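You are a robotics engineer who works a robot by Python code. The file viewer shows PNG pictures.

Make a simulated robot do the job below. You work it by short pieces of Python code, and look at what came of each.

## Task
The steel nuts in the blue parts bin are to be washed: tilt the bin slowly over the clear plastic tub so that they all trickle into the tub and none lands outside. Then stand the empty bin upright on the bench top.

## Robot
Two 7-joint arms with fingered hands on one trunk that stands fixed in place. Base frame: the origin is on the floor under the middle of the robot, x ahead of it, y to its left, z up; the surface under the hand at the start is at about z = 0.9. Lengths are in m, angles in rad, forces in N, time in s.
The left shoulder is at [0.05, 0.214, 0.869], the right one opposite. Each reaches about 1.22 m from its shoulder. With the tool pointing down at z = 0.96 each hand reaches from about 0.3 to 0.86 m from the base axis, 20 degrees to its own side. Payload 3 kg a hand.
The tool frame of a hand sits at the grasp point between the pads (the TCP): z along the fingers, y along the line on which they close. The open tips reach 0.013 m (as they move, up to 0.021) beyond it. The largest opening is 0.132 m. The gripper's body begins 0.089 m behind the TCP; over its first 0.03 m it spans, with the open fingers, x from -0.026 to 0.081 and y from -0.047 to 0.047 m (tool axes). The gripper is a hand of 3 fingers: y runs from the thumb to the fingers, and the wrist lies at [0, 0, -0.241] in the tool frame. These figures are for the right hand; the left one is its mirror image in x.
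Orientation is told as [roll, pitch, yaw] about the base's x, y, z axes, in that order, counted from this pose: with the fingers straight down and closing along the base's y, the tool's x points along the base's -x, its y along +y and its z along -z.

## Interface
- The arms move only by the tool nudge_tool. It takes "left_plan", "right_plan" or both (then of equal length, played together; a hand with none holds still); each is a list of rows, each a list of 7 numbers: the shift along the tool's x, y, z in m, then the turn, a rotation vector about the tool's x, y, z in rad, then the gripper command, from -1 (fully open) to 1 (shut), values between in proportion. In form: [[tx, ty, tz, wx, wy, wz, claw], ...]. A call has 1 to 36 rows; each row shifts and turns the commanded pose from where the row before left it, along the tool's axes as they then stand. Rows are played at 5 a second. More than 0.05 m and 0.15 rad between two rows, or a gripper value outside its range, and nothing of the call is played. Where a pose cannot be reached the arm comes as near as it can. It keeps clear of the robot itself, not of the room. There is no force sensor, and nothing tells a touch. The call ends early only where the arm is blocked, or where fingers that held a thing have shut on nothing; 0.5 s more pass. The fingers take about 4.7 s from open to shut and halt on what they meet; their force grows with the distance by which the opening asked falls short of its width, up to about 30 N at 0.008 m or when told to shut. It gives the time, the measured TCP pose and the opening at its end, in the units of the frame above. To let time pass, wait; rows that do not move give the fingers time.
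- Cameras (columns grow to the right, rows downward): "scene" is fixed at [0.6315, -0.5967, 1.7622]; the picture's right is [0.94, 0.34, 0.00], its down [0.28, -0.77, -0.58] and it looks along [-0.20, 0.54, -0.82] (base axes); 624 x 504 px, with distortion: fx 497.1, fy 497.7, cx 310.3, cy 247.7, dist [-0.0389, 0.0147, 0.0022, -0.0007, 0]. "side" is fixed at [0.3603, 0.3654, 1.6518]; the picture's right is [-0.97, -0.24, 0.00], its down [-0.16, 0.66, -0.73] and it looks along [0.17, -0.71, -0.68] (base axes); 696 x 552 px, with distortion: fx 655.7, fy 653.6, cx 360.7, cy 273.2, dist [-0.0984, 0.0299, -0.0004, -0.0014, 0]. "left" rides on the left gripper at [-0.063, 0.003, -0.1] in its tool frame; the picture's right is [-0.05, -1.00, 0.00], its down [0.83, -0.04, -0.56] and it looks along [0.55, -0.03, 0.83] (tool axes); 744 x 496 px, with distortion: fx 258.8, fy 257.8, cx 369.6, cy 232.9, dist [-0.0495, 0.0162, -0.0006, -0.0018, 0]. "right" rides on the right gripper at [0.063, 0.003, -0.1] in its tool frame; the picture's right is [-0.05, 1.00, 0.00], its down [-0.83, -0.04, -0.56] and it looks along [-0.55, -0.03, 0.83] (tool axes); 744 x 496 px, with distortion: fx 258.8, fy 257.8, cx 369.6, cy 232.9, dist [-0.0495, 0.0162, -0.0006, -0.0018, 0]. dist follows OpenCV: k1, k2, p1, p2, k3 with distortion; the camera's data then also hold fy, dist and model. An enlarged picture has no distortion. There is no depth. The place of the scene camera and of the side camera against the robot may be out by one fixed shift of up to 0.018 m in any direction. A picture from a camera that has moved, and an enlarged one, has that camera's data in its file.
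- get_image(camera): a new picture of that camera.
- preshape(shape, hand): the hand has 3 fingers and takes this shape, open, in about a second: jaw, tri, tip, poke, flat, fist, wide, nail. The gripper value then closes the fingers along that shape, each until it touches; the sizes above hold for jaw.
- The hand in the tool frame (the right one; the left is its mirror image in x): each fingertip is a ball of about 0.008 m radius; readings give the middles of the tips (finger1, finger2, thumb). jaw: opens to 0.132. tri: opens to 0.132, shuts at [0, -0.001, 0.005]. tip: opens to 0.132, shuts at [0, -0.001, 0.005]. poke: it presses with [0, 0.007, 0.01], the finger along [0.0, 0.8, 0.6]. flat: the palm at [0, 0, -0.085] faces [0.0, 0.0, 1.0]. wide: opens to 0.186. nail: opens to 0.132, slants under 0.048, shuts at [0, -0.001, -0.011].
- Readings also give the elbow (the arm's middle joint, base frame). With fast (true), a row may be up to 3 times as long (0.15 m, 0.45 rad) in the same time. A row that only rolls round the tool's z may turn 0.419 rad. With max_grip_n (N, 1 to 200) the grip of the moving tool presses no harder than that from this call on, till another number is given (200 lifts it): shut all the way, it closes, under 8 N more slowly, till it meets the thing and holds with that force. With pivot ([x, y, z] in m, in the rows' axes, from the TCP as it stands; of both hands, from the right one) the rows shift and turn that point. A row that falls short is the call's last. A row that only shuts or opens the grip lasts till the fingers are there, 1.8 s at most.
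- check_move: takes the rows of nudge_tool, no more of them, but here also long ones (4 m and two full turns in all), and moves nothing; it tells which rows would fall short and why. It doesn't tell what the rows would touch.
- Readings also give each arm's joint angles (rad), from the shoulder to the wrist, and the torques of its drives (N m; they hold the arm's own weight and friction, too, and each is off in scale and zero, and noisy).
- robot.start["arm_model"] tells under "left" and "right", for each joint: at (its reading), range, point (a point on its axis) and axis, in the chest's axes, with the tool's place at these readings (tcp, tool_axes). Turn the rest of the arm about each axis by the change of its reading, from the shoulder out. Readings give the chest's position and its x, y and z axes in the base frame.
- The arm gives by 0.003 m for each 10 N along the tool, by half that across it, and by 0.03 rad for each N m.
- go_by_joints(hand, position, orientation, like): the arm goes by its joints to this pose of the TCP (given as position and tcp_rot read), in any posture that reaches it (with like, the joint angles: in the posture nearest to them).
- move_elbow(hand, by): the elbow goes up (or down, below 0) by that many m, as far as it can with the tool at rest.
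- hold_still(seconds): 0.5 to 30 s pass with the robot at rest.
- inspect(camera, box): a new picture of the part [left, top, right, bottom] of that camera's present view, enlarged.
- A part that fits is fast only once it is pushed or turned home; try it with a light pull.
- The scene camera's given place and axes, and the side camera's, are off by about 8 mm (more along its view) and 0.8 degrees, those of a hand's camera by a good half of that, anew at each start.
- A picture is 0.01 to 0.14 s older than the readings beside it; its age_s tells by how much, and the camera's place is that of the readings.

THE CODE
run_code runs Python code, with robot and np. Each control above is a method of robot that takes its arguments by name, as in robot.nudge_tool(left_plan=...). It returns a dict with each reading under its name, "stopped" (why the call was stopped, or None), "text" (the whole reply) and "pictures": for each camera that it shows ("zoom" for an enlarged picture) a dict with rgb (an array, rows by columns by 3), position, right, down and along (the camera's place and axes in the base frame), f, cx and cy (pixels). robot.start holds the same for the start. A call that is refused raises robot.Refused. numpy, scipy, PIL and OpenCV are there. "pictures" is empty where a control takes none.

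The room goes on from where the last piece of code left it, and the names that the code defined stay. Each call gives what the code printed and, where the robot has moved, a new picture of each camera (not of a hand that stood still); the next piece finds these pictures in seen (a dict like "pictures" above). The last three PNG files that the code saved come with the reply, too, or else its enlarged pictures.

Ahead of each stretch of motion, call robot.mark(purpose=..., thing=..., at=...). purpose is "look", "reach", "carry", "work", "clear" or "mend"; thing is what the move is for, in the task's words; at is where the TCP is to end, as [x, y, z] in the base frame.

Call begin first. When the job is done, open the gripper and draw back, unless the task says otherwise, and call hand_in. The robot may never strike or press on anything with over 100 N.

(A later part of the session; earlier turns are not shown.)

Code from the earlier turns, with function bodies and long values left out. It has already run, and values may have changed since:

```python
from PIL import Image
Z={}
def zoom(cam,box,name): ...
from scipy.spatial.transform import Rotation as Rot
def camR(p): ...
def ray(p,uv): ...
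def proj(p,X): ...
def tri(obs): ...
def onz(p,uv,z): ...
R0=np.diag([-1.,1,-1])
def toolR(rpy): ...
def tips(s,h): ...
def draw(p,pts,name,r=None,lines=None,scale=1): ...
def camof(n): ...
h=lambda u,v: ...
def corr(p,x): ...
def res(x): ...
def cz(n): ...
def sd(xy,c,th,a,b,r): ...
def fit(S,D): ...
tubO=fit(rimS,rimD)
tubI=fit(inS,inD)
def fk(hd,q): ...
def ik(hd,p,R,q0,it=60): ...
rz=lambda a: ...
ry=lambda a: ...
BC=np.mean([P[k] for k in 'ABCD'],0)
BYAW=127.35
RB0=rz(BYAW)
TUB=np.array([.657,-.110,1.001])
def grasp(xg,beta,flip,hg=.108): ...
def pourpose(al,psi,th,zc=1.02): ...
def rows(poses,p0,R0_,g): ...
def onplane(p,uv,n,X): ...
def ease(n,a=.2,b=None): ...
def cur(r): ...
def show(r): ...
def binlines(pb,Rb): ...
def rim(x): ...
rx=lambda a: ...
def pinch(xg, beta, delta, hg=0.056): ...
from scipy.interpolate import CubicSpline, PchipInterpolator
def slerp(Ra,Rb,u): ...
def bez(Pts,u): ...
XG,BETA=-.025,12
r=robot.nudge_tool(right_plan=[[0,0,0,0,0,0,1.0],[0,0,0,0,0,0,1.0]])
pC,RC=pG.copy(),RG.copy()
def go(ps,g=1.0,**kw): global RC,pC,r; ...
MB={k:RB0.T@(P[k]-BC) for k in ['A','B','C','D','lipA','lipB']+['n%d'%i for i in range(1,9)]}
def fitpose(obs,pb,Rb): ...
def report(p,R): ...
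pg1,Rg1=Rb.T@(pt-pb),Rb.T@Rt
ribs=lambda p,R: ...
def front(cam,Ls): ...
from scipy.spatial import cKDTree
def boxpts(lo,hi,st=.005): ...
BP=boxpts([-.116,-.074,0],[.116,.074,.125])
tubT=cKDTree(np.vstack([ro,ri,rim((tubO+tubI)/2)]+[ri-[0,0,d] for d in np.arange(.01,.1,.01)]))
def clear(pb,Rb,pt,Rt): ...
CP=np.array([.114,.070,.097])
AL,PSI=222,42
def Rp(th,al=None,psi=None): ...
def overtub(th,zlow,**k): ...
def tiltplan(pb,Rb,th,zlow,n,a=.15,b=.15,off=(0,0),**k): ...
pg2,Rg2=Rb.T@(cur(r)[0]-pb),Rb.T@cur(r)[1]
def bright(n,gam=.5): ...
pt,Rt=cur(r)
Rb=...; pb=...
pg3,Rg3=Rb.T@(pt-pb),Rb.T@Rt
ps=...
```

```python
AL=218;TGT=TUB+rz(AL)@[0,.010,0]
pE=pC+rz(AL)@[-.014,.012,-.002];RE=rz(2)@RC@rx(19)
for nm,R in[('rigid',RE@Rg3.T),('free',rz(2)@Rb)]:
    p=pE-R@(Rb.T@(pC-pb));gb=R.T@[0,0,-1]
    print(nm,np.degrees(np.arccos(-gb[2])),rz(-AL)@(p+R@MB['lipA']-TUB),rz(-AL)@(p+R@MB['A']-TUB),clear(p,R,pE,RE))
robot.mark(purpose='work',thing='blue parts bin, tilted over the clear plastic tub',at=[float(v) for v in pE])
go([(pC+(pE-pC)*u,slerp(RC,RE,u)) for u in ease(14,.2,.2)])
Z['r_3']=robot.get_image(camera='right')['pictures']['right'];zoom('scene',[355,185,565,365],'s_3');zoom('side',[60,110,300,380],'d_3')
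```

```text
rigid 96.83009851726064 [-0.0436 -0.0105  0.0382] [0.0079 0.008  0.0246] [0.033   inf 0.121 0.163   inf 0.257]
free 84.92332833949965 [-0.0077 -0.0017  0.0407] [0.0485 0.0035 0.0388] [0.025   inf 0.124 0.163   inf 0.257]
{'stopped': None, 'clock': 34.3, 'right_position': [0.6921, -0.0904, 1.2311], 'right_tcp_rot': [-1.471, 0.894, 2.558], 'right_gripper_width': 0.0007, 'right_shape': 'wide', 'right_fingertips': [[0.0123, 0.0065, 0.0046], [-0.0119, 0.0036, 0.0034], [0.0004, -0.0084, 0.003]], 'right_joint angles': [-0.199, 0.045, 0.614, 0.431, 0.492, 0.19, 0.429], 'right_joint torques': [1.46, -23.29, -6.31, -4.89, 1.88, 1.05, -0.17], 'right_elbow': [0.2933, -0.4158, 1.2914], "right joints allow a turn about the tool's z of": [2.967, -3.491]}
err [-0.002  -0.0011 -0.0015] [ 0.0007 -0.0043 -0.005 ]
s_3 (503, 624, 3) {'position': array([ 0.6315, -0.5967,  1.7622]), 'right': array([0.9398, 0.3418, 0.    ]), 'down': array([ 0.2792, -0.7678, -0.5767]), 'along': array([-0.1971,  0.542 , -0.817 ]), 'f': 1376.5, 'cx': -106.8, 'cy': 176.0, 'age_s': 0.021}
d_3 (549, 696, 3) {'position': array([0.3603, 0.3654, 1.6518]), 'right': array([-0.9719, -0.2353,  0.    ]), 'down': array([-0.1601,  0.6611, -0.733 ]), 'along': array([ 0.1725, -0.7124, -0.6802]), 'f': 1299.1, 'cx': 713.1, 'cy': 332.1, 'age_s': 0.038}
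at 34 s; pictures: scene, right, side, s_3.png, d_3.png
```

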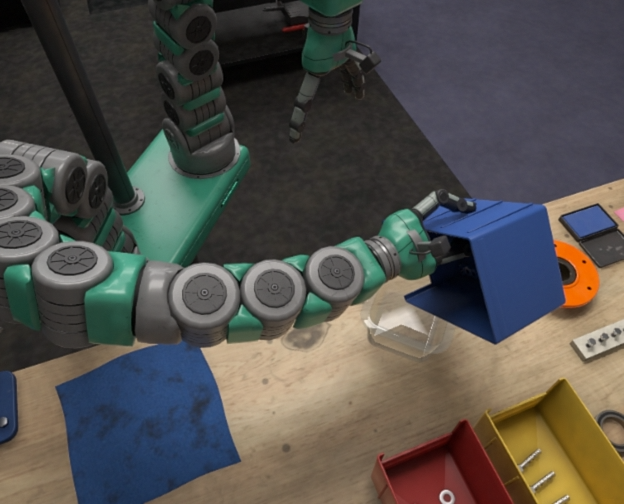

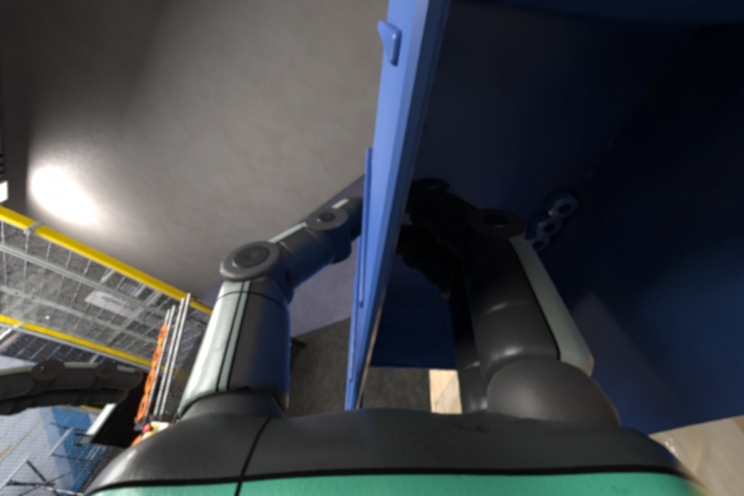

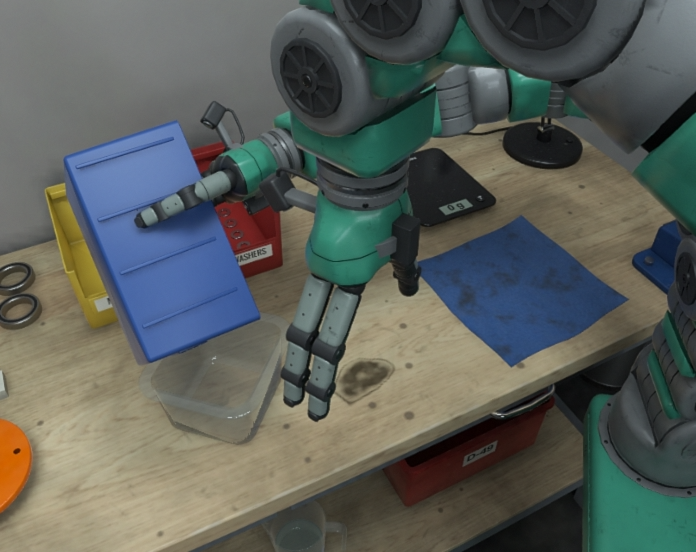

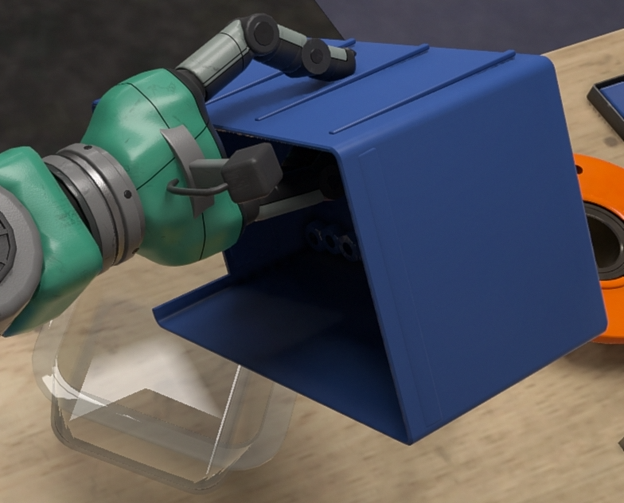

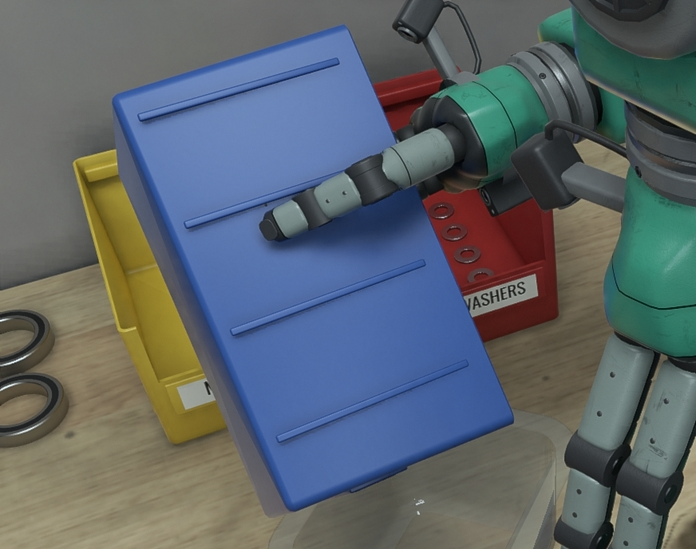

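```python
pt,Rt=cur(r);Rb=Rt@Rg3.T;pb=pt-Rb@pg3
pb,Rb=fitpose([('s_3','A',(159,325)),('s_3','C',(410,445)),('s_3','D',(334,150)),('s_3','lipA',(228,274)),('s_3','bD',(550,58)),('s_3','bC',(607,329)),
('d_3','B',(513,422)),('d_3','bB',(293,511)),('d_3','D',(346,25)),('d_3','bD',(114,95))],pb,Rb)
print(clear(pb,Rb,pt,Rt),rz(-AL)@(pb+Rb@MB['lipA']-TUB),rz(-AL)@(pb+Rb@MB['A']-TUB))
pg4,Rg4=Rb.T@(pt-pb),Rb.T@Rt
for pg_,Rg_ in[(pg1,Rg1),(pg2,Rg2),(pg3,Rg3),(pg4,Rg4)]:
    n=Rg_.T@np.array([0,1,.023]);print('wall y at rim level, x=0:',.073*n[2]/n[1],'twist',np.degrees(np.arctan2(n[0],n[1])))
```

```text
res [-1.2 -0.3  0.8 -1.7 -0.8  0.4  0.   0.8  0.2  0.2 -0.  -0.3  0.2 -1.  -1.9 -1.   1.3  0.5 -0.4  1.2]
tcp in bin [-0.025  -0.0687  0.0541] delta,-beta,twist [-0.4591 -6.9913  8.0016]
tilt 90.89714718584499 psi 46.541373217274874 al 226.70509802285588 A [ 0.6422 -0.1362  1.032 ] lipA [ 0.6761 -0.0918  1.0397]
[0.03    inf 0.127 0.163   inf 0.256] [-0.0262 -0.0026  0.0387] [0.0278 0.0115 0.031 ]
wall y at rim level, x=0: 0.02301423892455836 twist 5.040871065693482
wall y at rim level, x=0: 0.022860704563599128 twist -3.512802739436055
wall y at rim level, x=0: 0.00831148680942218 twist -9.5245704200126
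wall y at rim level, x=0: -0.0022708525225765075 twist -8.217888938895326
at 34 s; pictures: none, as the robot has not moved
```

```python
AL=224;TGT=TUB+rz(AL)@[0,.012,0]
ps=tiltplan(pb,Rb,103,1.016,22,psi=45)
ps=[(p,R@rx(13*u)) for (p,R),u in zip(ps,ease(22,.15,.15))]
for lag in(4,13,19):
    p_,R_=ps[-1];R=R_@(Rb.T@RC@rx(lag)).T;p=p_-R@(Rb.T@(pC-pb));gb=R.T@[0,0,-1]
    print(lag,np.degrees(np.arccos(-gb[2])),rz(-AL)@(p+R@MB['lipA']-TUB),rz(-AL)@(p+R@MB['A']-TUB),clear(p,R,p_,R_))
robot.mark(purpose='work',thing='blue parts bin, tilted over the clear plastic tub',at=[float(v) for v in ps[-1][0]])
go(ps)
Z['r_4']=robot.get_image(camera='right')['pictures']['right'];zoom('scene',[340,195,550,385],'s_4');zoom('side',[80,110,320,380],'d_4')
```

```text
min clear [0.03    inf 0.114 0.134   inf 0.202] end tcp [ 0.6655 -0.1196  1.2294]
4 108.3492892668725 [-0.0432  0.0042  0.0398] [0.0064 0.0168 0.016 ] [0.039   inf 0.113 0.116   inf 0.167]
13 102.99999999999999 [-0.0261  0.0066  0.0365] [0.0266 0.0126 0.0175] [0.037   inf 0.114 0.116   inf 0.167]
19 99.38601290476637 [-0.0145  0.007   0.0353] [0.0396 0.0084 0.0196] [0.035   inf 0.116 0.116   inf 0.167]
{'stopped': None, 'clock': 39.0, 'right_position': [0.663, -0.1204, 1.2281], 'right_tcp_rot': [-2.036, 0.929, 2.243], 'right_gripper_width': 0.0007, 'right_shape': 'wide', 'right_fingertips': [[0.0126, 0.007, 0.0041], [-0.0123, 0.0039, 0.0045], [-0.0002, -0.0083, 0.0041]], 'right_joint angles': [0.077, 0.134, 0.515, 0.473, 1.084, 0.377, -0.23], 'right_joint torques': [1.28, -21.78, -2.79, -2.78, 2.09, 3.36, -0.11], 'right_elbow': [0.3171, -0.4429, 1.2612], "right joints allow a turn about the tool's z of": [3.316, -2.793]}
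err [-0.0025 -0.0008 -0.0013] [ 0.0015 -0.0101 -0.0022]
s_4 (503, 624, 3) {'position': array([ 0.6315, -0.5967,  1.7622]), 'right': array([0.9398, 0.3418, 0.    ]), 'down': array([ 0.2792, -0.7678, -0.5767]), 'along': array([-0.1971,  0.542 , -0.817 ]), 'f': 1305.1, 'cx': -45.2, 'cy': 140.1, 'age_s': 0.038}
d_4 (549, 696, 3) {'position': array([0.3603, 0.3654, 1.6518]), 'right': array([-0.9719, -0.2353,  0.    ]), 'down': array([-0.1601,  0.6611, -0.733 ]), 'along': array([ 0.1725, -0.7124, -0.6802]), 'f': 1302.0, 'cx': 672.9, 'cy': 332.1, 'age_s': 0.022}
at 39 s; pictures: scene, right, side, s_4.png, d_4.png
```

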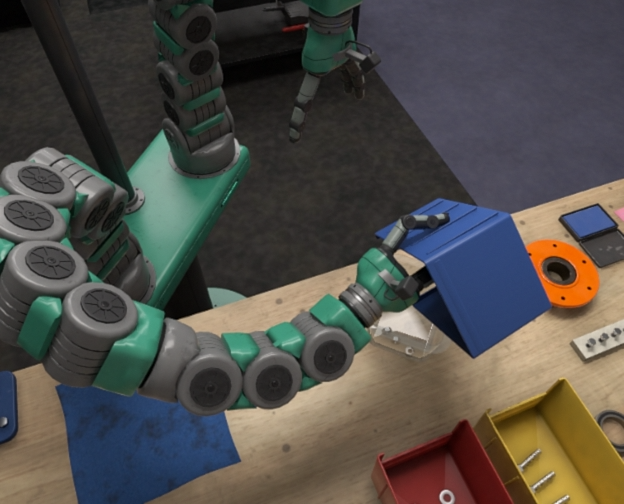

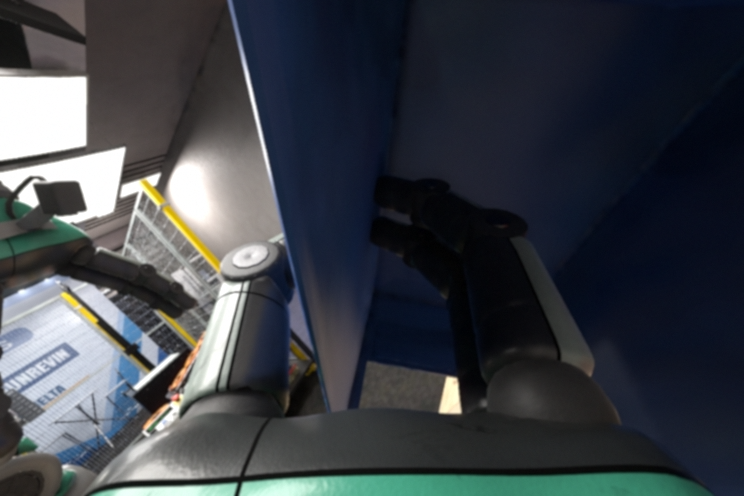

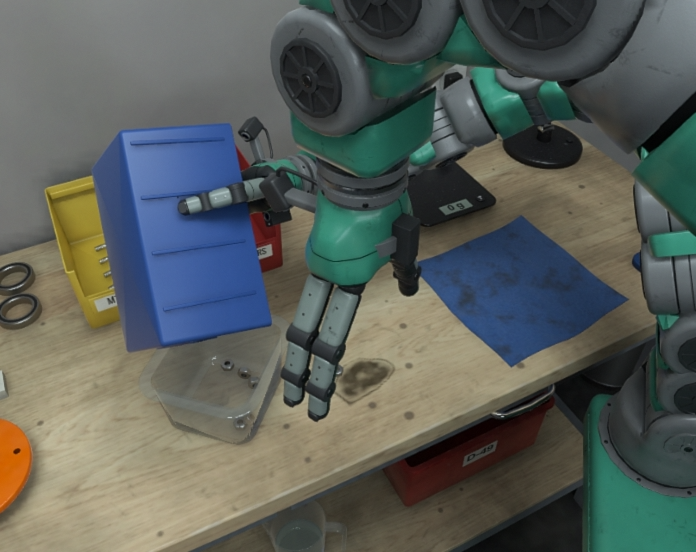

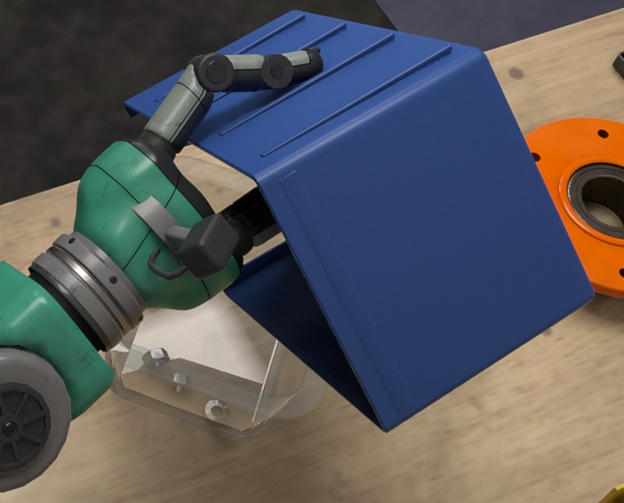

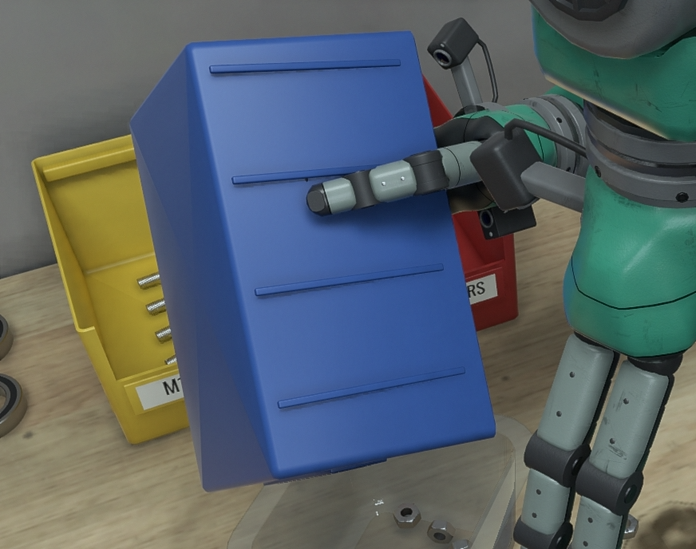

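```python
zoom('side',[140,310,400,460],'d_4b');zoom('scene',[350,300,460,375],'s_4b');zoom('right',[340,150,700,430],'r_4z');bright('r_4z',.45)
pt,Rt=cur(r);Rb=Rt@rx(-13)@Rg4.T;pb=pt-Rb@pg4
pb,Rb=fitpose([('s_4','B',(124,103)),('s_4','C',(387,432)),('s_4','D',(254,178)),('s_4','bD',(485,51)),('s_4','bC',(594,297)),('s_4','bB',(295,11)),
('d_4','B',(495,433)),('d_4','bB',(277,476)),('d_4','D',(411,32)),('d_4','bD',(191,42)),('d_4','bA',(204,490)),('d_4','bC',(131,121))],pb,Rb)
print(clear(pb,Rb,pt,Rt),rz(-AL)@(pb+Rb@MB['lipA']-TUB),rz(-AL)@(pb+Rb@MB['A']-TUB))
pg5,Rg5=Rb.T@(pt-pb),Rb.T@Rt
print(onz(cz('side'),(338,370),.906))
```

```text
d_4b (549, 696, 3) {'position': array([0.3603, 0.3654, 1.6518]), 'right': array([-0.9719, -0.2353,  0.    ]), 'down': array([-0.1601,  0.6611, -0.733 ]), 'along': array([ 0.1725, -0.7124, -0.6802]), 'f': 1726.9, 'cx': 591.3, 'cy': -25.6, 'age_s': 0.022}
s_4b (503, 624, 3) {'position': array([ 0.6315, -0.5967,  1.7622]), 'right': array([0.9398, 0.3418, 0.    ]), 'down': array([ 0.2792, -0.7678, -0.5767]), 'along': array([-0.1971,  0.542 , -0.817 ]), 'f': 2799.2, 'cx': -223.8, 'cy': -255.1, 'age_s': 0.038}
r_4z (500, 744, 3) {'position': array([ 0.6423, -0.2357,  1.2496]), 'right': array([ 0.7753, -0.2578, -0.5765]), 'down': array([-0.6091, -0.0641, -0.7905]), 'along': array([ 0.1668,  0.964 , -0.2067]), 'f': 443.5, 'cx': 101.6, 'cy': 148.0, 'age_s': 0.044}
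res [ 0.   0.2  0.1 -1.3 -0.2  1.  -0.5  0.1  0.  -0.6  0.2  0.1  0.2 -0.3 -1.  -1.   1.   0.2 -1.7  0.8  0.5 -0.2  0.   0. ]
tcp in bin [-0.0241 -0.0678  0.0542] delta,-beta,twist [-9.8583 -9.3794  5.8923]
tilt 105.96014635630641 psi 44.29346929884463 al 226.31482483718614 A [ 0.6556 -0.1323  1.0195] lipA [ 0.6869 -0.0907  1.0412]
[0.04    inf 0.115 0.117   inf 0.168] [-0.035   0.0069  0.0402] [0.0165 0.0151 0.0185]
[ 0.5226 -0.1961  0.906 ]
at 39 s; pictures: d_4b.png, s_4b.png, r_4z.png
```

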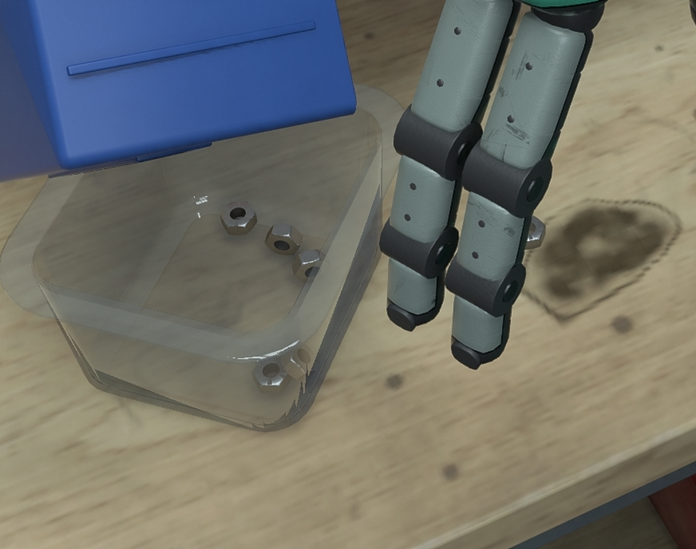

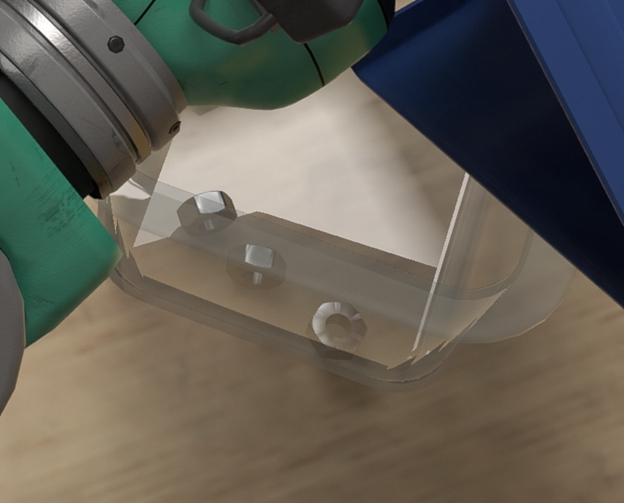

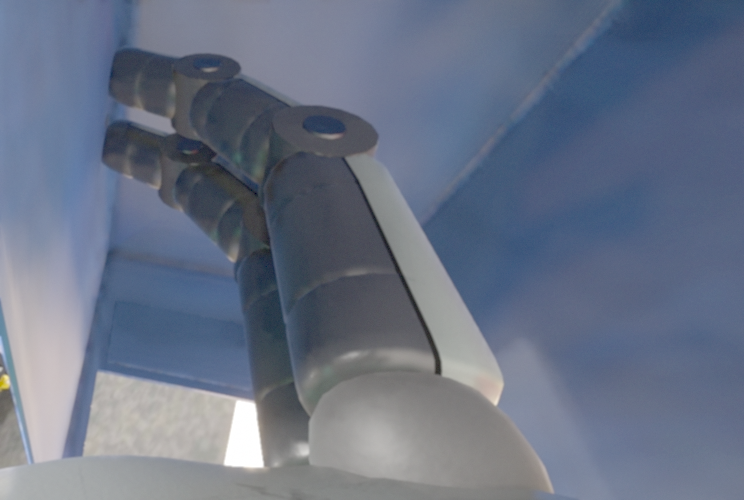

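```python
pg_,Rg_=Rb.T@(pC-pb),Rb.T@RC
n=36;U=ease(n,.25,.1);RE=Rp(127,al=224,psi=44);c0=pb+Rb@CP;c1=TUB+rz(AL)@[-.008,.006,0];z0=(BP@Rb.T+pb)[:,2].min()
ps=[]
for i,u in enumerate(U):
    R=slerp(Rb,RE,u);w=min(1,(i+1)/9);w=w*w*(3-2*w)
    p=c0+(c1-c0)*w-R@CP;p[2]+=z0+(.998-z0)*w-.012*u-(BP@R.T+p)[:,2].min()
    ps.append((p+R@pg_,R@Rg_@rx(5*min(1,u*2.5))))
    if i%5==0: print(i,clear(p,R,*ps[-1]),rz(-AL)@(p+R@MB['lipA']-TUB),rz(-AL)@(p+R@MB['A']-TUB))
robot.mark(purpose='work',thing='blue parts bin, tilted over the clear plastic tub',at=[float(v) for v in ps[-1][0]])
go(ps)
zoom('side',[140,310,400,460],'d_5b');zoom('scene',[330,195,540,385],'s_5');zoom('right',[300,100,700,430],'r_5z');bright('r_5z',.45)
```

```text
0 [0.04    inf 0.114 0.115   inf 0.166] [-0.0349  0.0067  0.0395] [0.0165 0.0148 0.0178]
5 [0.03    inf 0.1   0.099   inf 0.145] [-0.0334  0.0015  0.0265] [0.0175 0.0095 0.0036]
10 [0.03    inf 0.093 0.086   inf 0.121] [-0.0323 -0.0002  0.0225] [ 0.0173  0.0074 -0.0032]
15 [0.031   inf 0.091 0.079 0.089 0.102] [-0.0314 -0.0001  0.0235] [ 0.0166  0.0073 -0.0053]
20 [0.029   inf 0.089 0.073 0.085 0.086] [-0.0304  0.0001  0.0243] [ 0.0157  0.0071 -0.0073]
25 [0.026   inf 0.087 0.069 0.082 0.071] [-0.0293  0.0003  0.0251] [ 0.0148  0.0069 -0.0094]
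30 [0.023   inf 0.085 0.062 0.08  0.055] [-0.0282  0.0004  0.0256] [ 0.0138  0.0067 -0.0115]
35 [0.021 0.1   0.084 0.058 0.079 0.045] [-0.0274  0.0005  0.0259] [ 0.0131  0.0066 -0.0128]
{'stopped': None, 'clock': 46.6, 'right_position': [0.6062, -0.1641, 1.1885], 'right_tcp_rot': [-2.658, 0.803, 1.783], 'right_gripper_width': 0.0011, 'right_shape': 'wide', 'right_fingertips': [[0.0126, 0.007, 0.0041], [-0.0123, 0.0039, 0.0045], [-0.0002, -0.0083, 0.0041]], 'right_joint angles': [0.194, 0.234, 0.531, 0.501, 1.087, 0.55, -0.663], 'right_joint torques': [0.69, -22.43, -1.02, 1.92, 1.56, 3.31, -0.19], 'right_elbow': [0.3428, -0.4813, 1.1602], "right joints allow a turn about the tool's z of": [3.665, -2.269]}
err [-0.0007 -0.0001 -0.0013] [-0.0042 -0.0082 -0.0008]
d_5b (549, 696, 3) {'position': array([0.3603, 0.3654, 1.6518]), 'right': array([-0.9719, -0.2353,  0.    ]), 'down': array([-0.1601,  0.6611, -0.733 ]), 'along': array([ 0.1725, -0.7124, -0.6802]), 'f': 1726.9, 'cx': 591.3, 'cy': -25.6, 'age_s': 0.031}
s_5 (503, 624, 3) {'position': array([ 0.6315, -0.5967,  1.7622]), 'right': array([0.9398, 0.3418, 0.    ]), 'down': array([ 0.2792, -0.7678, -0.5767]), 'along': array([-0.1971,  0.542 , -0.817 ]), 'f': 1305.6, 'cx': -18.7, 'cy': 140.2, 'age_s': 0.014}
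r_5z (500, 744, 3) {'position': array([ 0.5883, -0.2798,  1.1709]), 'right': array([ 0.9273, -0.1037, -0.3596]), 'down': array([-0.3399,  0.1688, -0.9251]), 'along': array([0.1566, 0.9802, 0.1212]), 'f': 377.1, 'cx': 171.9, 'cy': 201.4, 'age_s': 0.02}
at 47 s; pictures: scene, right, side, d_5b.png, s_5.png, r_5z.png
```

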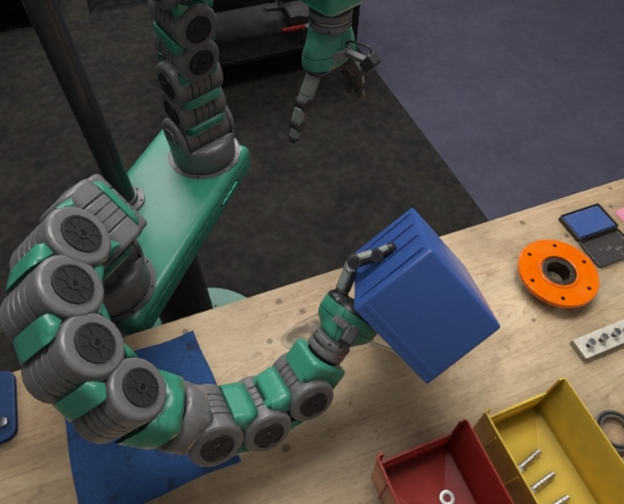

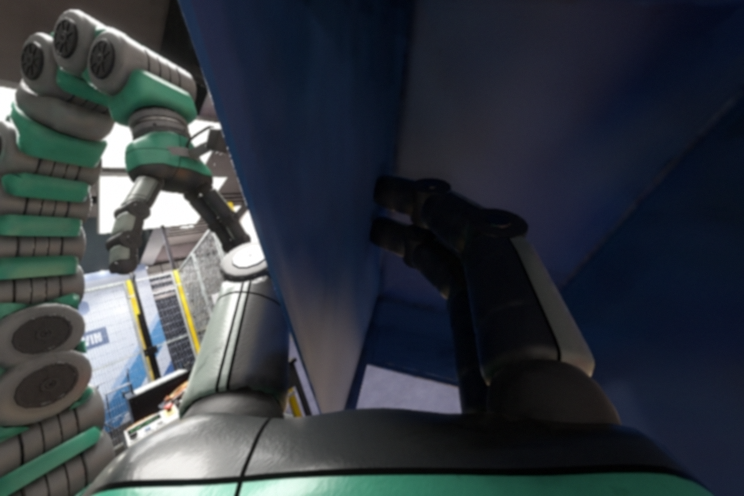

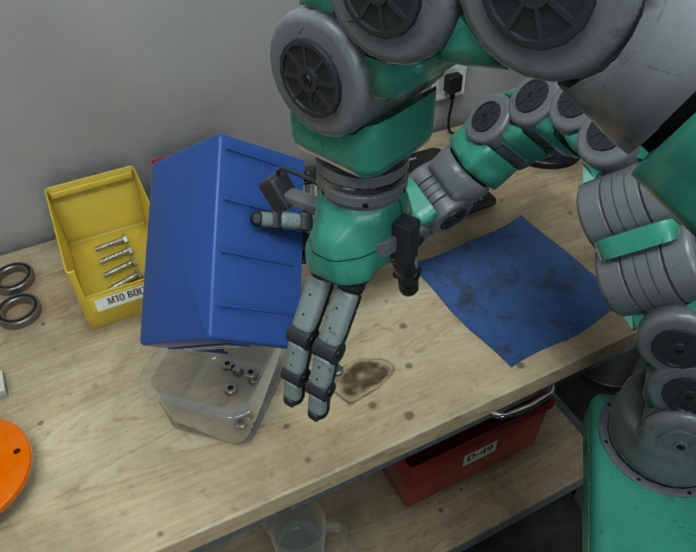

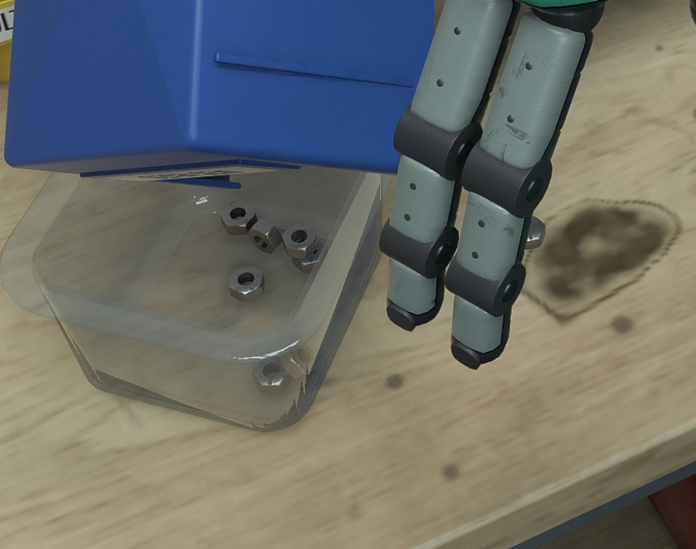

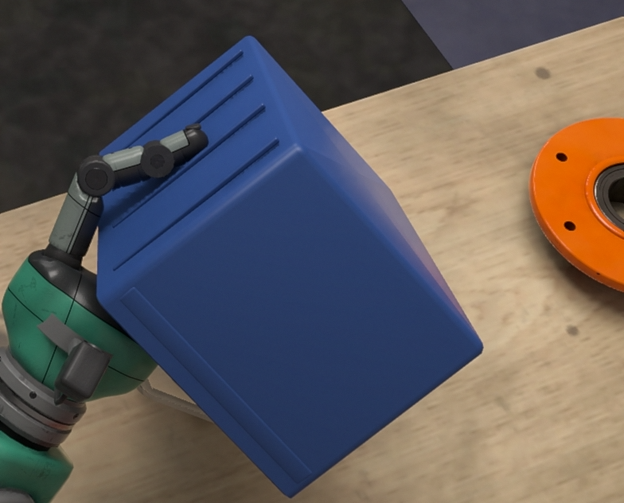

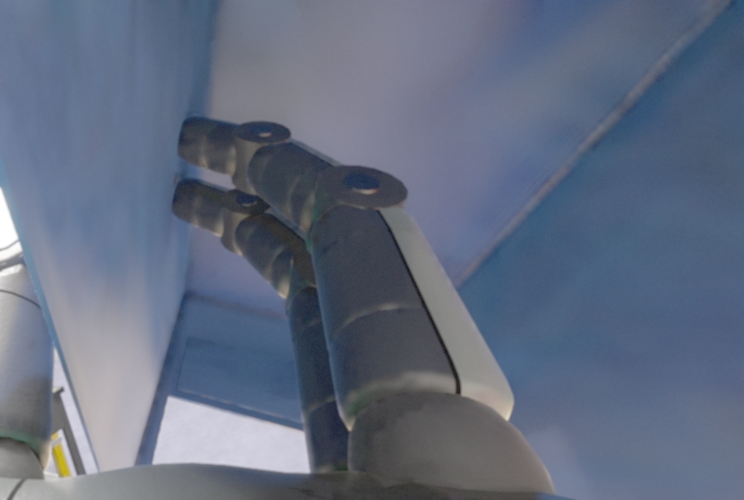

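```python
from scipy.spatial.transform import RotationSpline
def spline(W,n,a=.2,b=.2):
    d=[0]
    for (p,R),(q,S) in zip(W[:-1],W[1:]): d.append(d[-1]+np.hypot(np.linalg.norm(q-p),.2*Rot.from_matrix(R.T@S).magnitude()))
    d=np.array(d)/d[-1];sp=PchipInterpolator(d,[w[0] for w in W]);sr=RotationSpline(d,Rot.from_matrix([w[1] for w in W]))
    return [(sp(min(u,1)),sr(min(u,1)).as_matrix()) for u in ease(n,a,b)]
W=[(pC,RC),(np.array([.66,-.125,1.236]),toolR([-2.036,.929,2.243])),(np.array([.672,-.115,1.24]),toolR([-1.138,.89,2.522]))]
ps=spline(W,18)
for i in range(0,18,2):
    p,R=ps[i];print(i,[clear(p-R@G.T@g_,R@G.T,p,R)[0] for g_,G in([(pg5,Rg5@rx(4)),(pg5,Rg5)]+([(pg4,Rg4),(pg2,Rg2)] if i>8 else []))])
robot.mark(purpose='work',thing='blue parts bin, tilted back',at=[float(v) for v in ps[-1][0]])
go(ps)
zoom('scene',[280,305,380,385],'s_n');zoom('side',[140,310,400,460],'d_6b');zoom('side',[70,110,300,380],'d_6')
```

```text
0 [np.float64(0.026), np.float64(0.031)]
2 [np.float64(0.033), np.float64(0.038)]
4 [np.float64(0.043), np.float64(0.043)]
6 [np.float64(0.047), np.float64(0.048)]
8 [np.float64(0.042), np.float64(0.045)]
10 [np.float64(0.04), np.float64(0.04), np.float64(0.043), np.float64(0.036)]
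12 [np.float64(0.038), np.float64(0.038), np.float64(0.04), np.float64(0.042)]
14 [np.float64(0.047), np.float64(0.043), np.float64(0.04), np.float64(0.04)]
16 [np.float64(0.052), np.float64(0.051), np.float64(0.044), np.float64(0.037)]
{'stopped': None, 'clock': 50.8, 'right_position': [0.6708, -0.1158, 1.2381], 'right_tcp_rot': [-1.129, 0.888, 2.527], 'right_gripper_width': 0.0006, 'right_shape': 'wide', 'right_fingertips': [[0.0119, 0.0079, 0.0058], [-0.0115, 0.0058, 0.0048], [-0.0003, -0.0067, 0.0026]], 'right_joint angles': [0.063, 0.002, 0.229, 0.515, 1.36, 0.147, 0.176], 'right_joint torques': [1.39, -18.31, -0.28, -11.58, 1.16, 1.62, -0.08], 'right_elbow': [0.2256, -0.3223, 1.4213], "right joints allow a turn about the tool's z of": [2.793, -5.061]}
err [-0.0012 -0.0008 -0.0019] [-0.0051 -0.0037  0.0005]
s_n (503, 624, 3) {'position': array([ 0.6315, -0.5967,  1.7622]), 'right': array([0.9398, 0.3418, 0.    ]), 'down': array([ 0.2792, -0.7678, -0.5767]), 'along': array([-0.1971,  0.542 , -0.817 ]), 'f': 3093.3, 'cx': 188.8, 'cy': -354.0, 'age_s': 0.034}
d_6b (549, 696, 3) {'position': array([0.3603, 0.3654, 1.6518]), 'right': array([-0.9719, -0.2353,  0.    ]), 'down': array([-0.1601,  0.6611, -0.733 ]), 'along': array([ 0.1725, -0.7124, -0.6802]), 'f': 1726.9, 'cx': 591.3, 'cy': -25.6, 'age_s': 0.018}
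d_6 (549, 696, 3) {'position': array([0.3603, 0.3654, 1.6518]), 'right': array([-0.9719, -0.2353,  0.    ]), 'down': array([-0.1601,  0.6611, -0.733 ]), 'along': array([ 0.1725, -0.7124, -0.6802]), 'f': 1300.4, 'cx': 702.9, 'cy': 332.1, 'age_s': 0.018}
at 51 s; pictures: scene, right, side, s_n.png, d_6b.png, d_6.png
```

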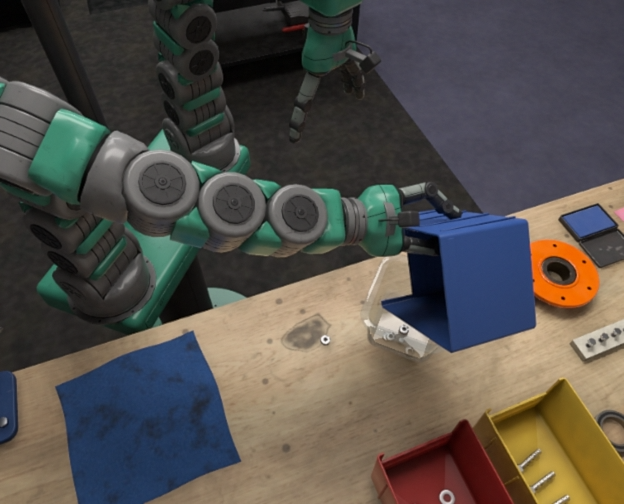

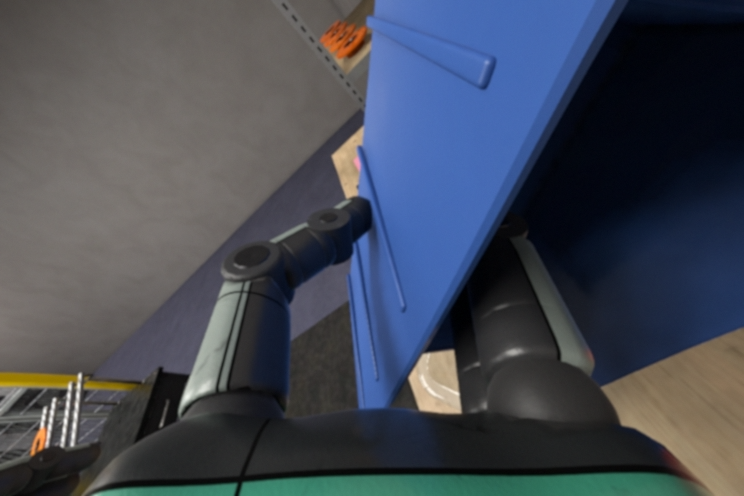

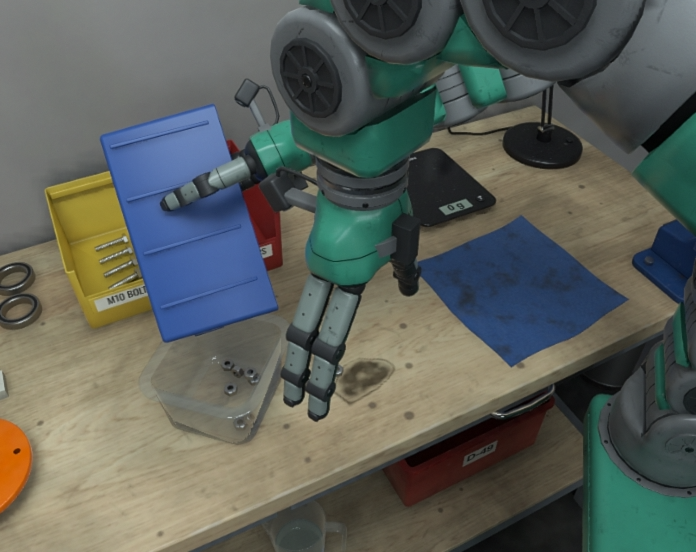

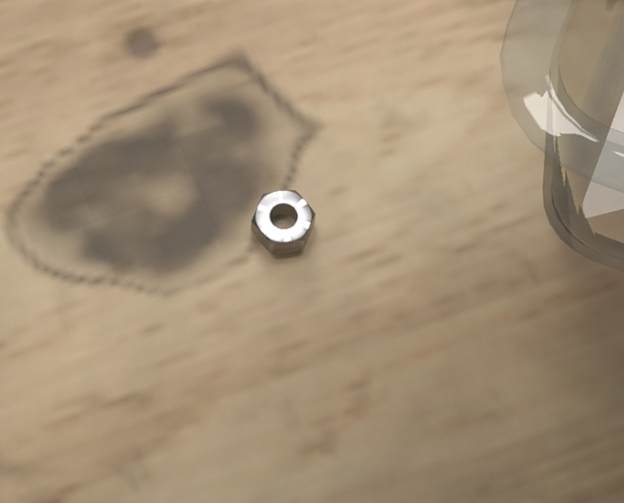

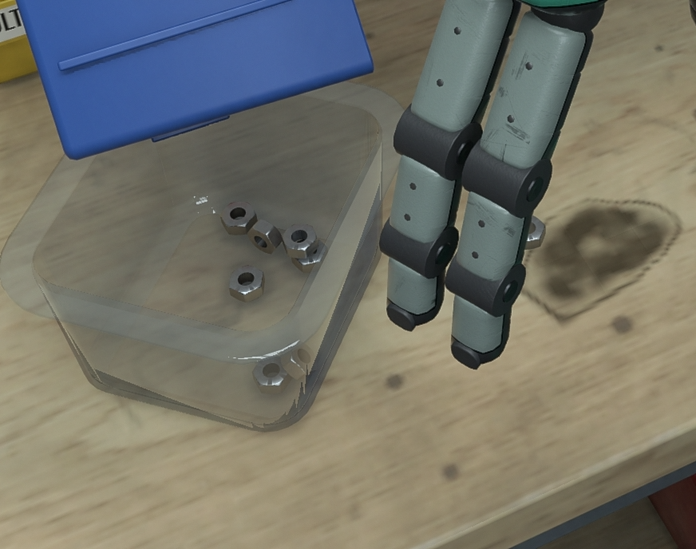

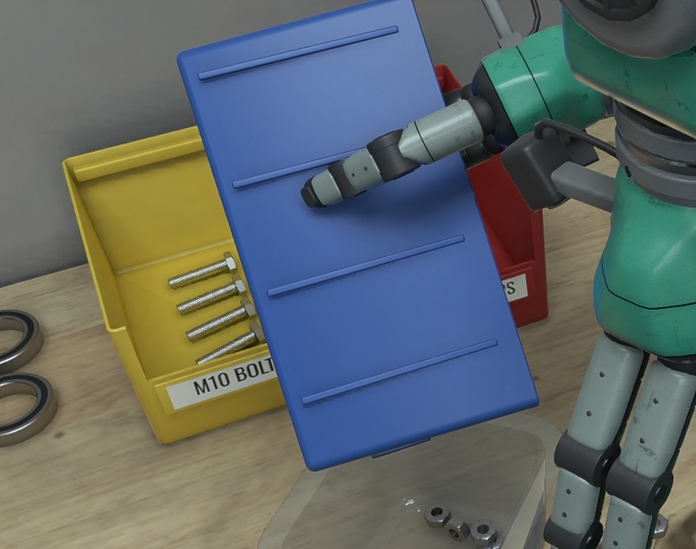

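```python
NUT=onz(cz('s_n'),(283.5,216.5),.9105);print(NUT)
V=np.array([onz(cz('s_n'),u,.9095) for u in[(315,215),(297,191),(266,194),(252,221),(270,244),(302,241)]])
print(V.mean(0),np.linalg.norm((V-V.mean(0))[:,:2],axis=1),np.degrees(np.arctan2(*(V-V.mean(0))[:,[1,0]].T)))
print('scale',[onz(cz('right'),h(*u),.915) for u in[(648,392),(588,542),(472,318)]])
HN=np.vstack([boxpts([-.024,-.062,-.1],[.024,.062,-.03],.005),boxpts([-.028,-.047,-.17],[.028,.047,-.085],.005),boxpts([-.07,-.015,-.165],[.09,.02,-.095],.005),boxpts([-.06,-.06,-.29],[.06,.06,-.17],.01)])
for sh,dy in[((-.07,.018),10),((-.09,.012),10),((-.11,.015),8)]:
    B2=BC+RB0@[*sh,0];R2=rz(BYAW+dy);bt=cKDTree(BP@R2.T+B2)
    print(sh,[np.round((B2+R2@MB[k])[:2],3) for k in['bA','bB','bC','bD']],clear(B2,R2,B2+R2@pg1,R2@Rg1))
    for yaw in range(17,377,60):
        H=HN@(rz(yaw)@R0).T+np.r_[NUT[:2],.897];print('   yaw',yaw,round(bt.query(H)[0].min(),3),round(tubT.query(H)[0].min(),3))
```

```text
[ 0.5237 -0.1946  0.9105]
[ 0.5238 -0.1944  0.9095] [0.0095 0.0098 0.0094 0.0097 0.0096 0.0093] [  25.6056   84.6776  144.22   -152.8238  -95.9997  -34.5825]
scale [array([ 0.4568, -0.5392,  0.915 ]), array([ 0.5967, -0.695 ,  0.915 ]), array([ 0.3324, -0.6458,  0.915 ])]
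(-0.07, 0.018) [array([ 0.384, -0.35 ]), array([ 0.478, -0.249]), array([ 0.549, -0.502]), array([ 0.642, -0.4  ])] [0.114 0.018 0.    0.08  0.003 0.056]
   yaw 17 0.014 0.002
   yaw 77 0.0 0.003
   yaw 137 0.004 0.003
   yaw 197 0.012 0.001
   yaw 257 0.002 0.003
   yaw 317 0.004 0.003
(-0.09, 0.012) [array([ 0.401, -0.362]), array([ 0.495, -0.261]), array([ 0.566, -0.514]), array([ 0.659, -0.412])] [0.112 0.012 0.    0.092 0.002 0.056]
   yaw 17 0.011 0.002
   yaw 77 0.0 0.003
   yaw 137 0.001 0.003
   yaw 197 0.011 0.001
   yaw 257 0.001 0.003
   yaw 317 0.001 0.003
(-0.11, 0.015) [array([ 0.412, -0.375]), array([ 0.509, -0.277]), array([ 0.571, -0.533]), array([ 0.668, -0.434])] [0.114 0.02  0.    0.113 0.002 0.056]
   yaw 17 0.014 0.002
   yaw 77 0.0 0.003
   yaw 137 0.018 0.003
   yaw 197 0.014 0.001
   yaw 257 0.008 0.003
   yaw 317 0.018 0.003
at 51 s; pictures: none, as the robot has not moved
```

```python
B2=BC+RB0@[-.122,.024,0];RB2=RB0.copy()
pgS,RgS=pinch(XG,10,7,hg=.0535);pgS[1]=-.0705
pS,RS=B2+RB2@pgS,RB2@RgS
W=[(pC,RC),(np.array([.615,-.235,1.2]),toolR([-.3,.33,2.75])),(np.array([.592,-.36,1.09]),toolR([.03,-.05,2.3])),(pS+[-.004,.002,.05],RS)]
ps=spline(W,26,.2,.3)
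for i in list(range(0,26,2))+[25]:
    p,R=ps[i];print(i,np.min([clear(p-R@G.T@g_,R@G.T,p,R) for g_,G in[(pg2,Rg2),(pg1,Rg1)]+([(pg3,Rg3)] if i<9 else [])],0))
print(robot.check_move(right_plan=rows(ps+[(pS,RS)],pC,RC,1))['text'])
```

```text
0 [0.035   inf 0.13  0.194   inf 0.293]
2 [0.035   inf 0.13  0.196   inf 0.296]
4 [0.032   inf 0.125 0.201   inf 0.3  ]
6 [0.018   inf 0.116 0.207   inf 0.303]
8 [0.052 0.097 0.112 0.215   inf 0.303]
10 [0.085 0.081 0.113 0.22    inf 0.3  ]
12 [0.098 0.07  0.111 0.211   inf 0.29 ]
14 [0.091 0.072 0.102 0.19    inf 0.271]
16 [0.082 0.053 0.087 0.171   inf 0.245]
18 [0.081 0.024 0.067 0.159 0.09  0.206]
20 [0.086 0.028 0.044 0.151 0.047 0.167]
22 [0.092 0.032 0.026 0.148 0.015 0.138]
24 [0.094 0.033 0.017 0.149 0.002 0.123]
25 [0.095 0.033 0.015 0.149 0.001 0.121]
every row is in reach
right fingertips at the last pose, as now bent (base frame): [[0.61, -0.413, 0.95], [0.598, -0.393, 0.954], [0.616, -0.395, 0.952]]
at 51 s; pictures: scene, side
```

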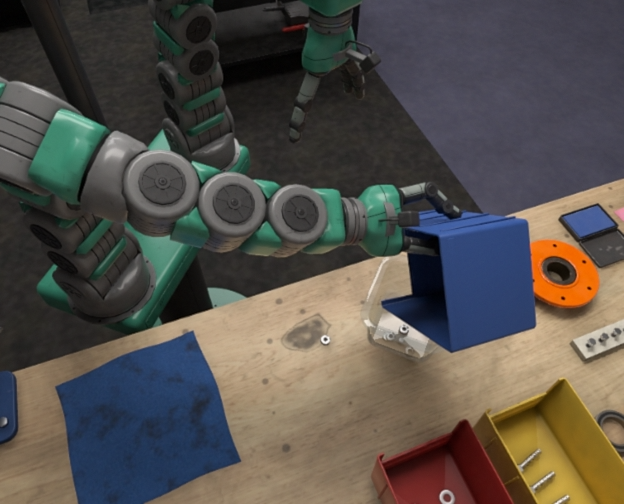

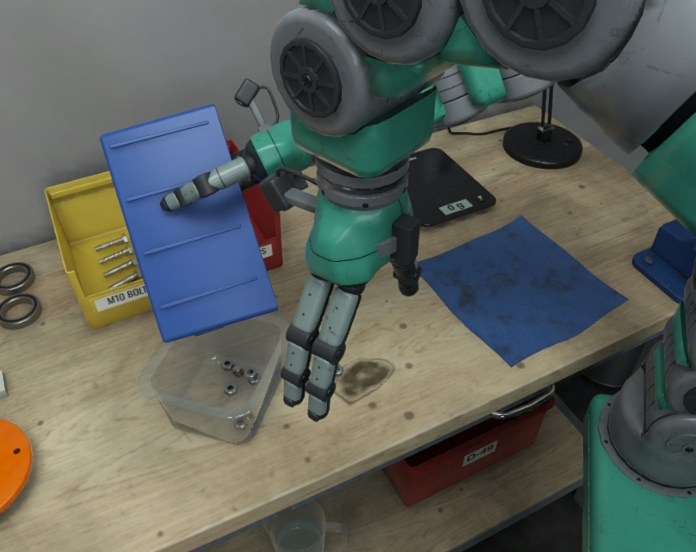

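```python
HP=np.vstack([boxpts([-.022,0,-.1],[.022,.058,-.025],.005),boxpts([-.012,-.058,-.1],[.012,0,-.025],.005),boxpts([-.028,-.047,-.17],[.028,.047,-.085],.005),boxpts([-.07,-.015,-.165],[.085,.016,-.097],.005),boxpts([-.06,-.06,-.29],[.06,.06,-.17],.01)])
RB2=rz(BYAW+7);pS=BC+RB0@[-.120,-.046,.0535];B2=pS-RB2@pgS;RS=RB2@RgS
W=[(pC,RC),(np.array([.60,-.225,1.215]),toolR([-.3,.36,2.75])),(np.array([.572,-.34,1.10]),toolR([.03,-.03,2.4])),(pS+[-.004,.002,.05],RS)]
ps=spline(W,26,.2,.3)
cl=np.array([np.min([clear(p-R@G.T@g_,R@G.T,p,R) for g_,G in[(pg2,Rg2),(pg1,Rg1)]+([(pg3,Rg3)] if i<9 else [])],0) for i,(p,R) in enumerate(ps)])
print(cl.min(0),clear(B2,RB2,pS,RS),B2)
if cl.min()>.012:
    robot.mark(purpose='carry',thing='blue parts bin',at=[float(v) for v in pS])
    go(ps)
    zoom('scene',[180,300,380,504],'s_7')
```

```text
[0.024 0.017 0.015 0.132 0.049 0.119] [0.123 0.034 0.    0.133 0.014 0.069] [ 0.5266 -0.4072  0.902 ]
{'stopped': None, 'clock': 56.5, 'right_position': [0.5894, -0.3755, 1.0059], 'right_tcp_rot': [0.126, -0.171, 2.322], 'right_gripper_width': 0.0006, 'right_shape': 'wide', 'right_fingertips': [[0.0113, 0.0063, 0.0048], [-0.0113, 0.0072, 0.006], [-0.0003, -0.0067, 0.0026]], 'right_joint angles': [1.049, 0.183, -0.471, 0.152, 0.737, 0.63, 2.054], 'right_joint torques': [1.01, -19.0, 12.18, -4.69, -0.15, 0.88, 0.07], 'right_elbow': [0.4159, -0.3066, 1.3311], "right joints allow a turn about the tool's z of": [0.873, -5.236]}
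err [-0.0011 -0.0017  0.0004] [-0.0017  0.002   0.0016]
s_7 (503, 624, 3) {'position': array([ 0.6315, -0.5967,  1.7622]), 'right': array([0.9398, 0.3418, 0.    ]), 'down': array([ 0.2792, -0.7678, -0.5767]), 'along': array([-0.1971,  0.542 , -0.817 ]), 'f': 1216.1, 'cx': 386.5, 'cy': -127.9, 'age_s': 0.032}
at 56 s; pictures: scene, right, side, s_7.png
```

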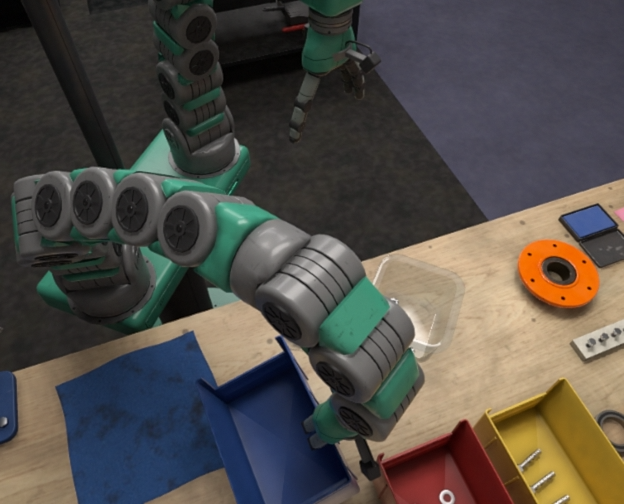

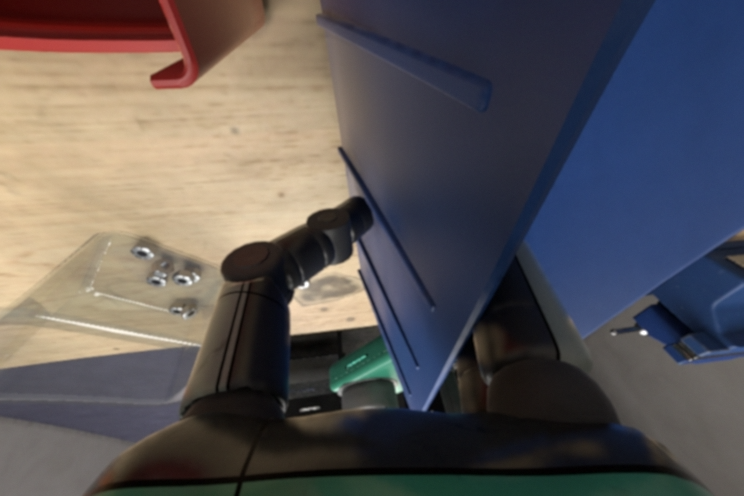

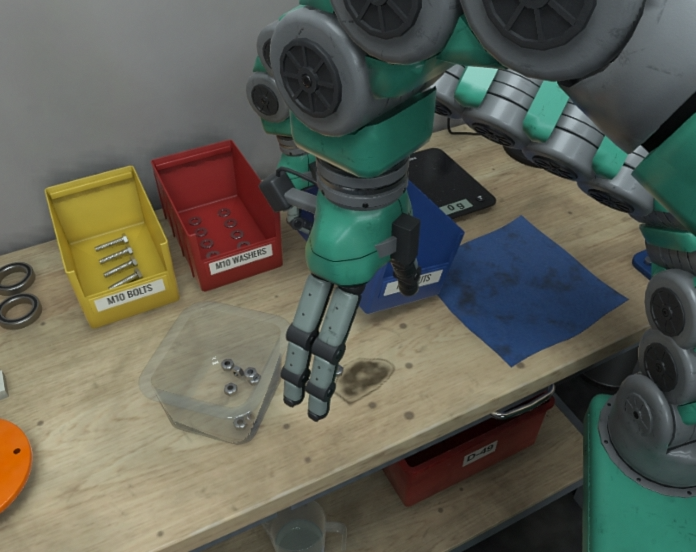

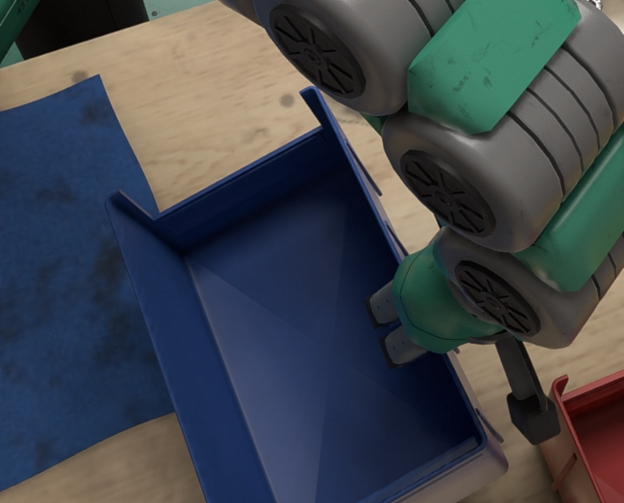

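```python
RS=RB2@pinch(XG,12,7)[1];pS=pS+RB2@[0,-.004,0];pS[2]=.9545;B2=B2+RB2@[0,-.004,0]
print(clear(B2,RB2,pS,RS))
robot.mark(purpose='carry',thing='blue parts bin',at=[float(v) for v in pS])
ok=go([(bez([pC,pS+RB2@[0,.012,.025],pS],u),slerp(RC,RS,min(1,u*2.5))) for u in ease(10,.2,.5)])
if ok:
    pU=pS+np.array([-.012,.012,.115])
    robot.mark(purpose='clear',thing='blue parts bin',at=[float(v) for v in pU])
    RU=RB2@pinch(XG,3,2)[1]
    go([(pS,RS)]+[(bez([pS,pS+[0,0,.08],pU],u),slerp(RS,RU,u)) for u in ease(9,.3,.3)],g=.62)
```

```text
[0.119 0.03  0.    0.131 0.009 0.067]
{'stopped': None, 'clock': 58.7, 'right_position': [0.5968, -0.375, 0.9547], 'right_tcp_rot': [0.136, -0.204, 2.321], 'right_gripper_width': 0.0005, 'right_shape': 'wide', 'right_fingertips': [[0.0113, 0.0063, 0.0048], [-0.0127, 0.0066, 0.0055], [-0.0003, -0.0067, 0.0026]], 'right_joint angles': [1.03, 0.215, -0.485, 0.157, 0.703, 0.609, 2.077], 'right_joint torques': [0.57, -16.79, 11.32, -5.19, 0.28, 0.08, 0.02], 'right_elbow': [0.4326, -0.3174, 1.3011], "right joints allow a turn about the tool's z of": [0.873, -5.236]}
err [-0.0006 -0.002   0.0002] [-0.0115  0.0041 -0.0015]
{'stopped': None, 'clock': 62.2, 'right_position': [0.5857, -0.3618, 1.0694], 'right_tcp_rot': [0.042, -0.048, 2.349], 'right_gripper_width': 0.035, 'right_shape': 'wide', 'right_fingertips': [[0.0116, 0.0246, 0.0051], [-0.0116, 0.0261, 0.0041], [-0.0004, -0.0273, 0.0041]], 'right_joint angles': [1.004, 0.112, -0.44, 0.199, 0.812, 0.606, 1.936], 'right_joint torques': [1.2, -12.73, 10.7, -2.46, 0.13, 0.02, 0.04], 'right_elbow': [0.3754, -0.2555, 1.3795], "right joints allow a turn about the tool's z of": [1.047, -4.887]}
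err [ 0.0003 -0.0008 -0.0001] [-0.0073  0.0046 -0.0058]
at 62 s; pictures: scene, right, side
```

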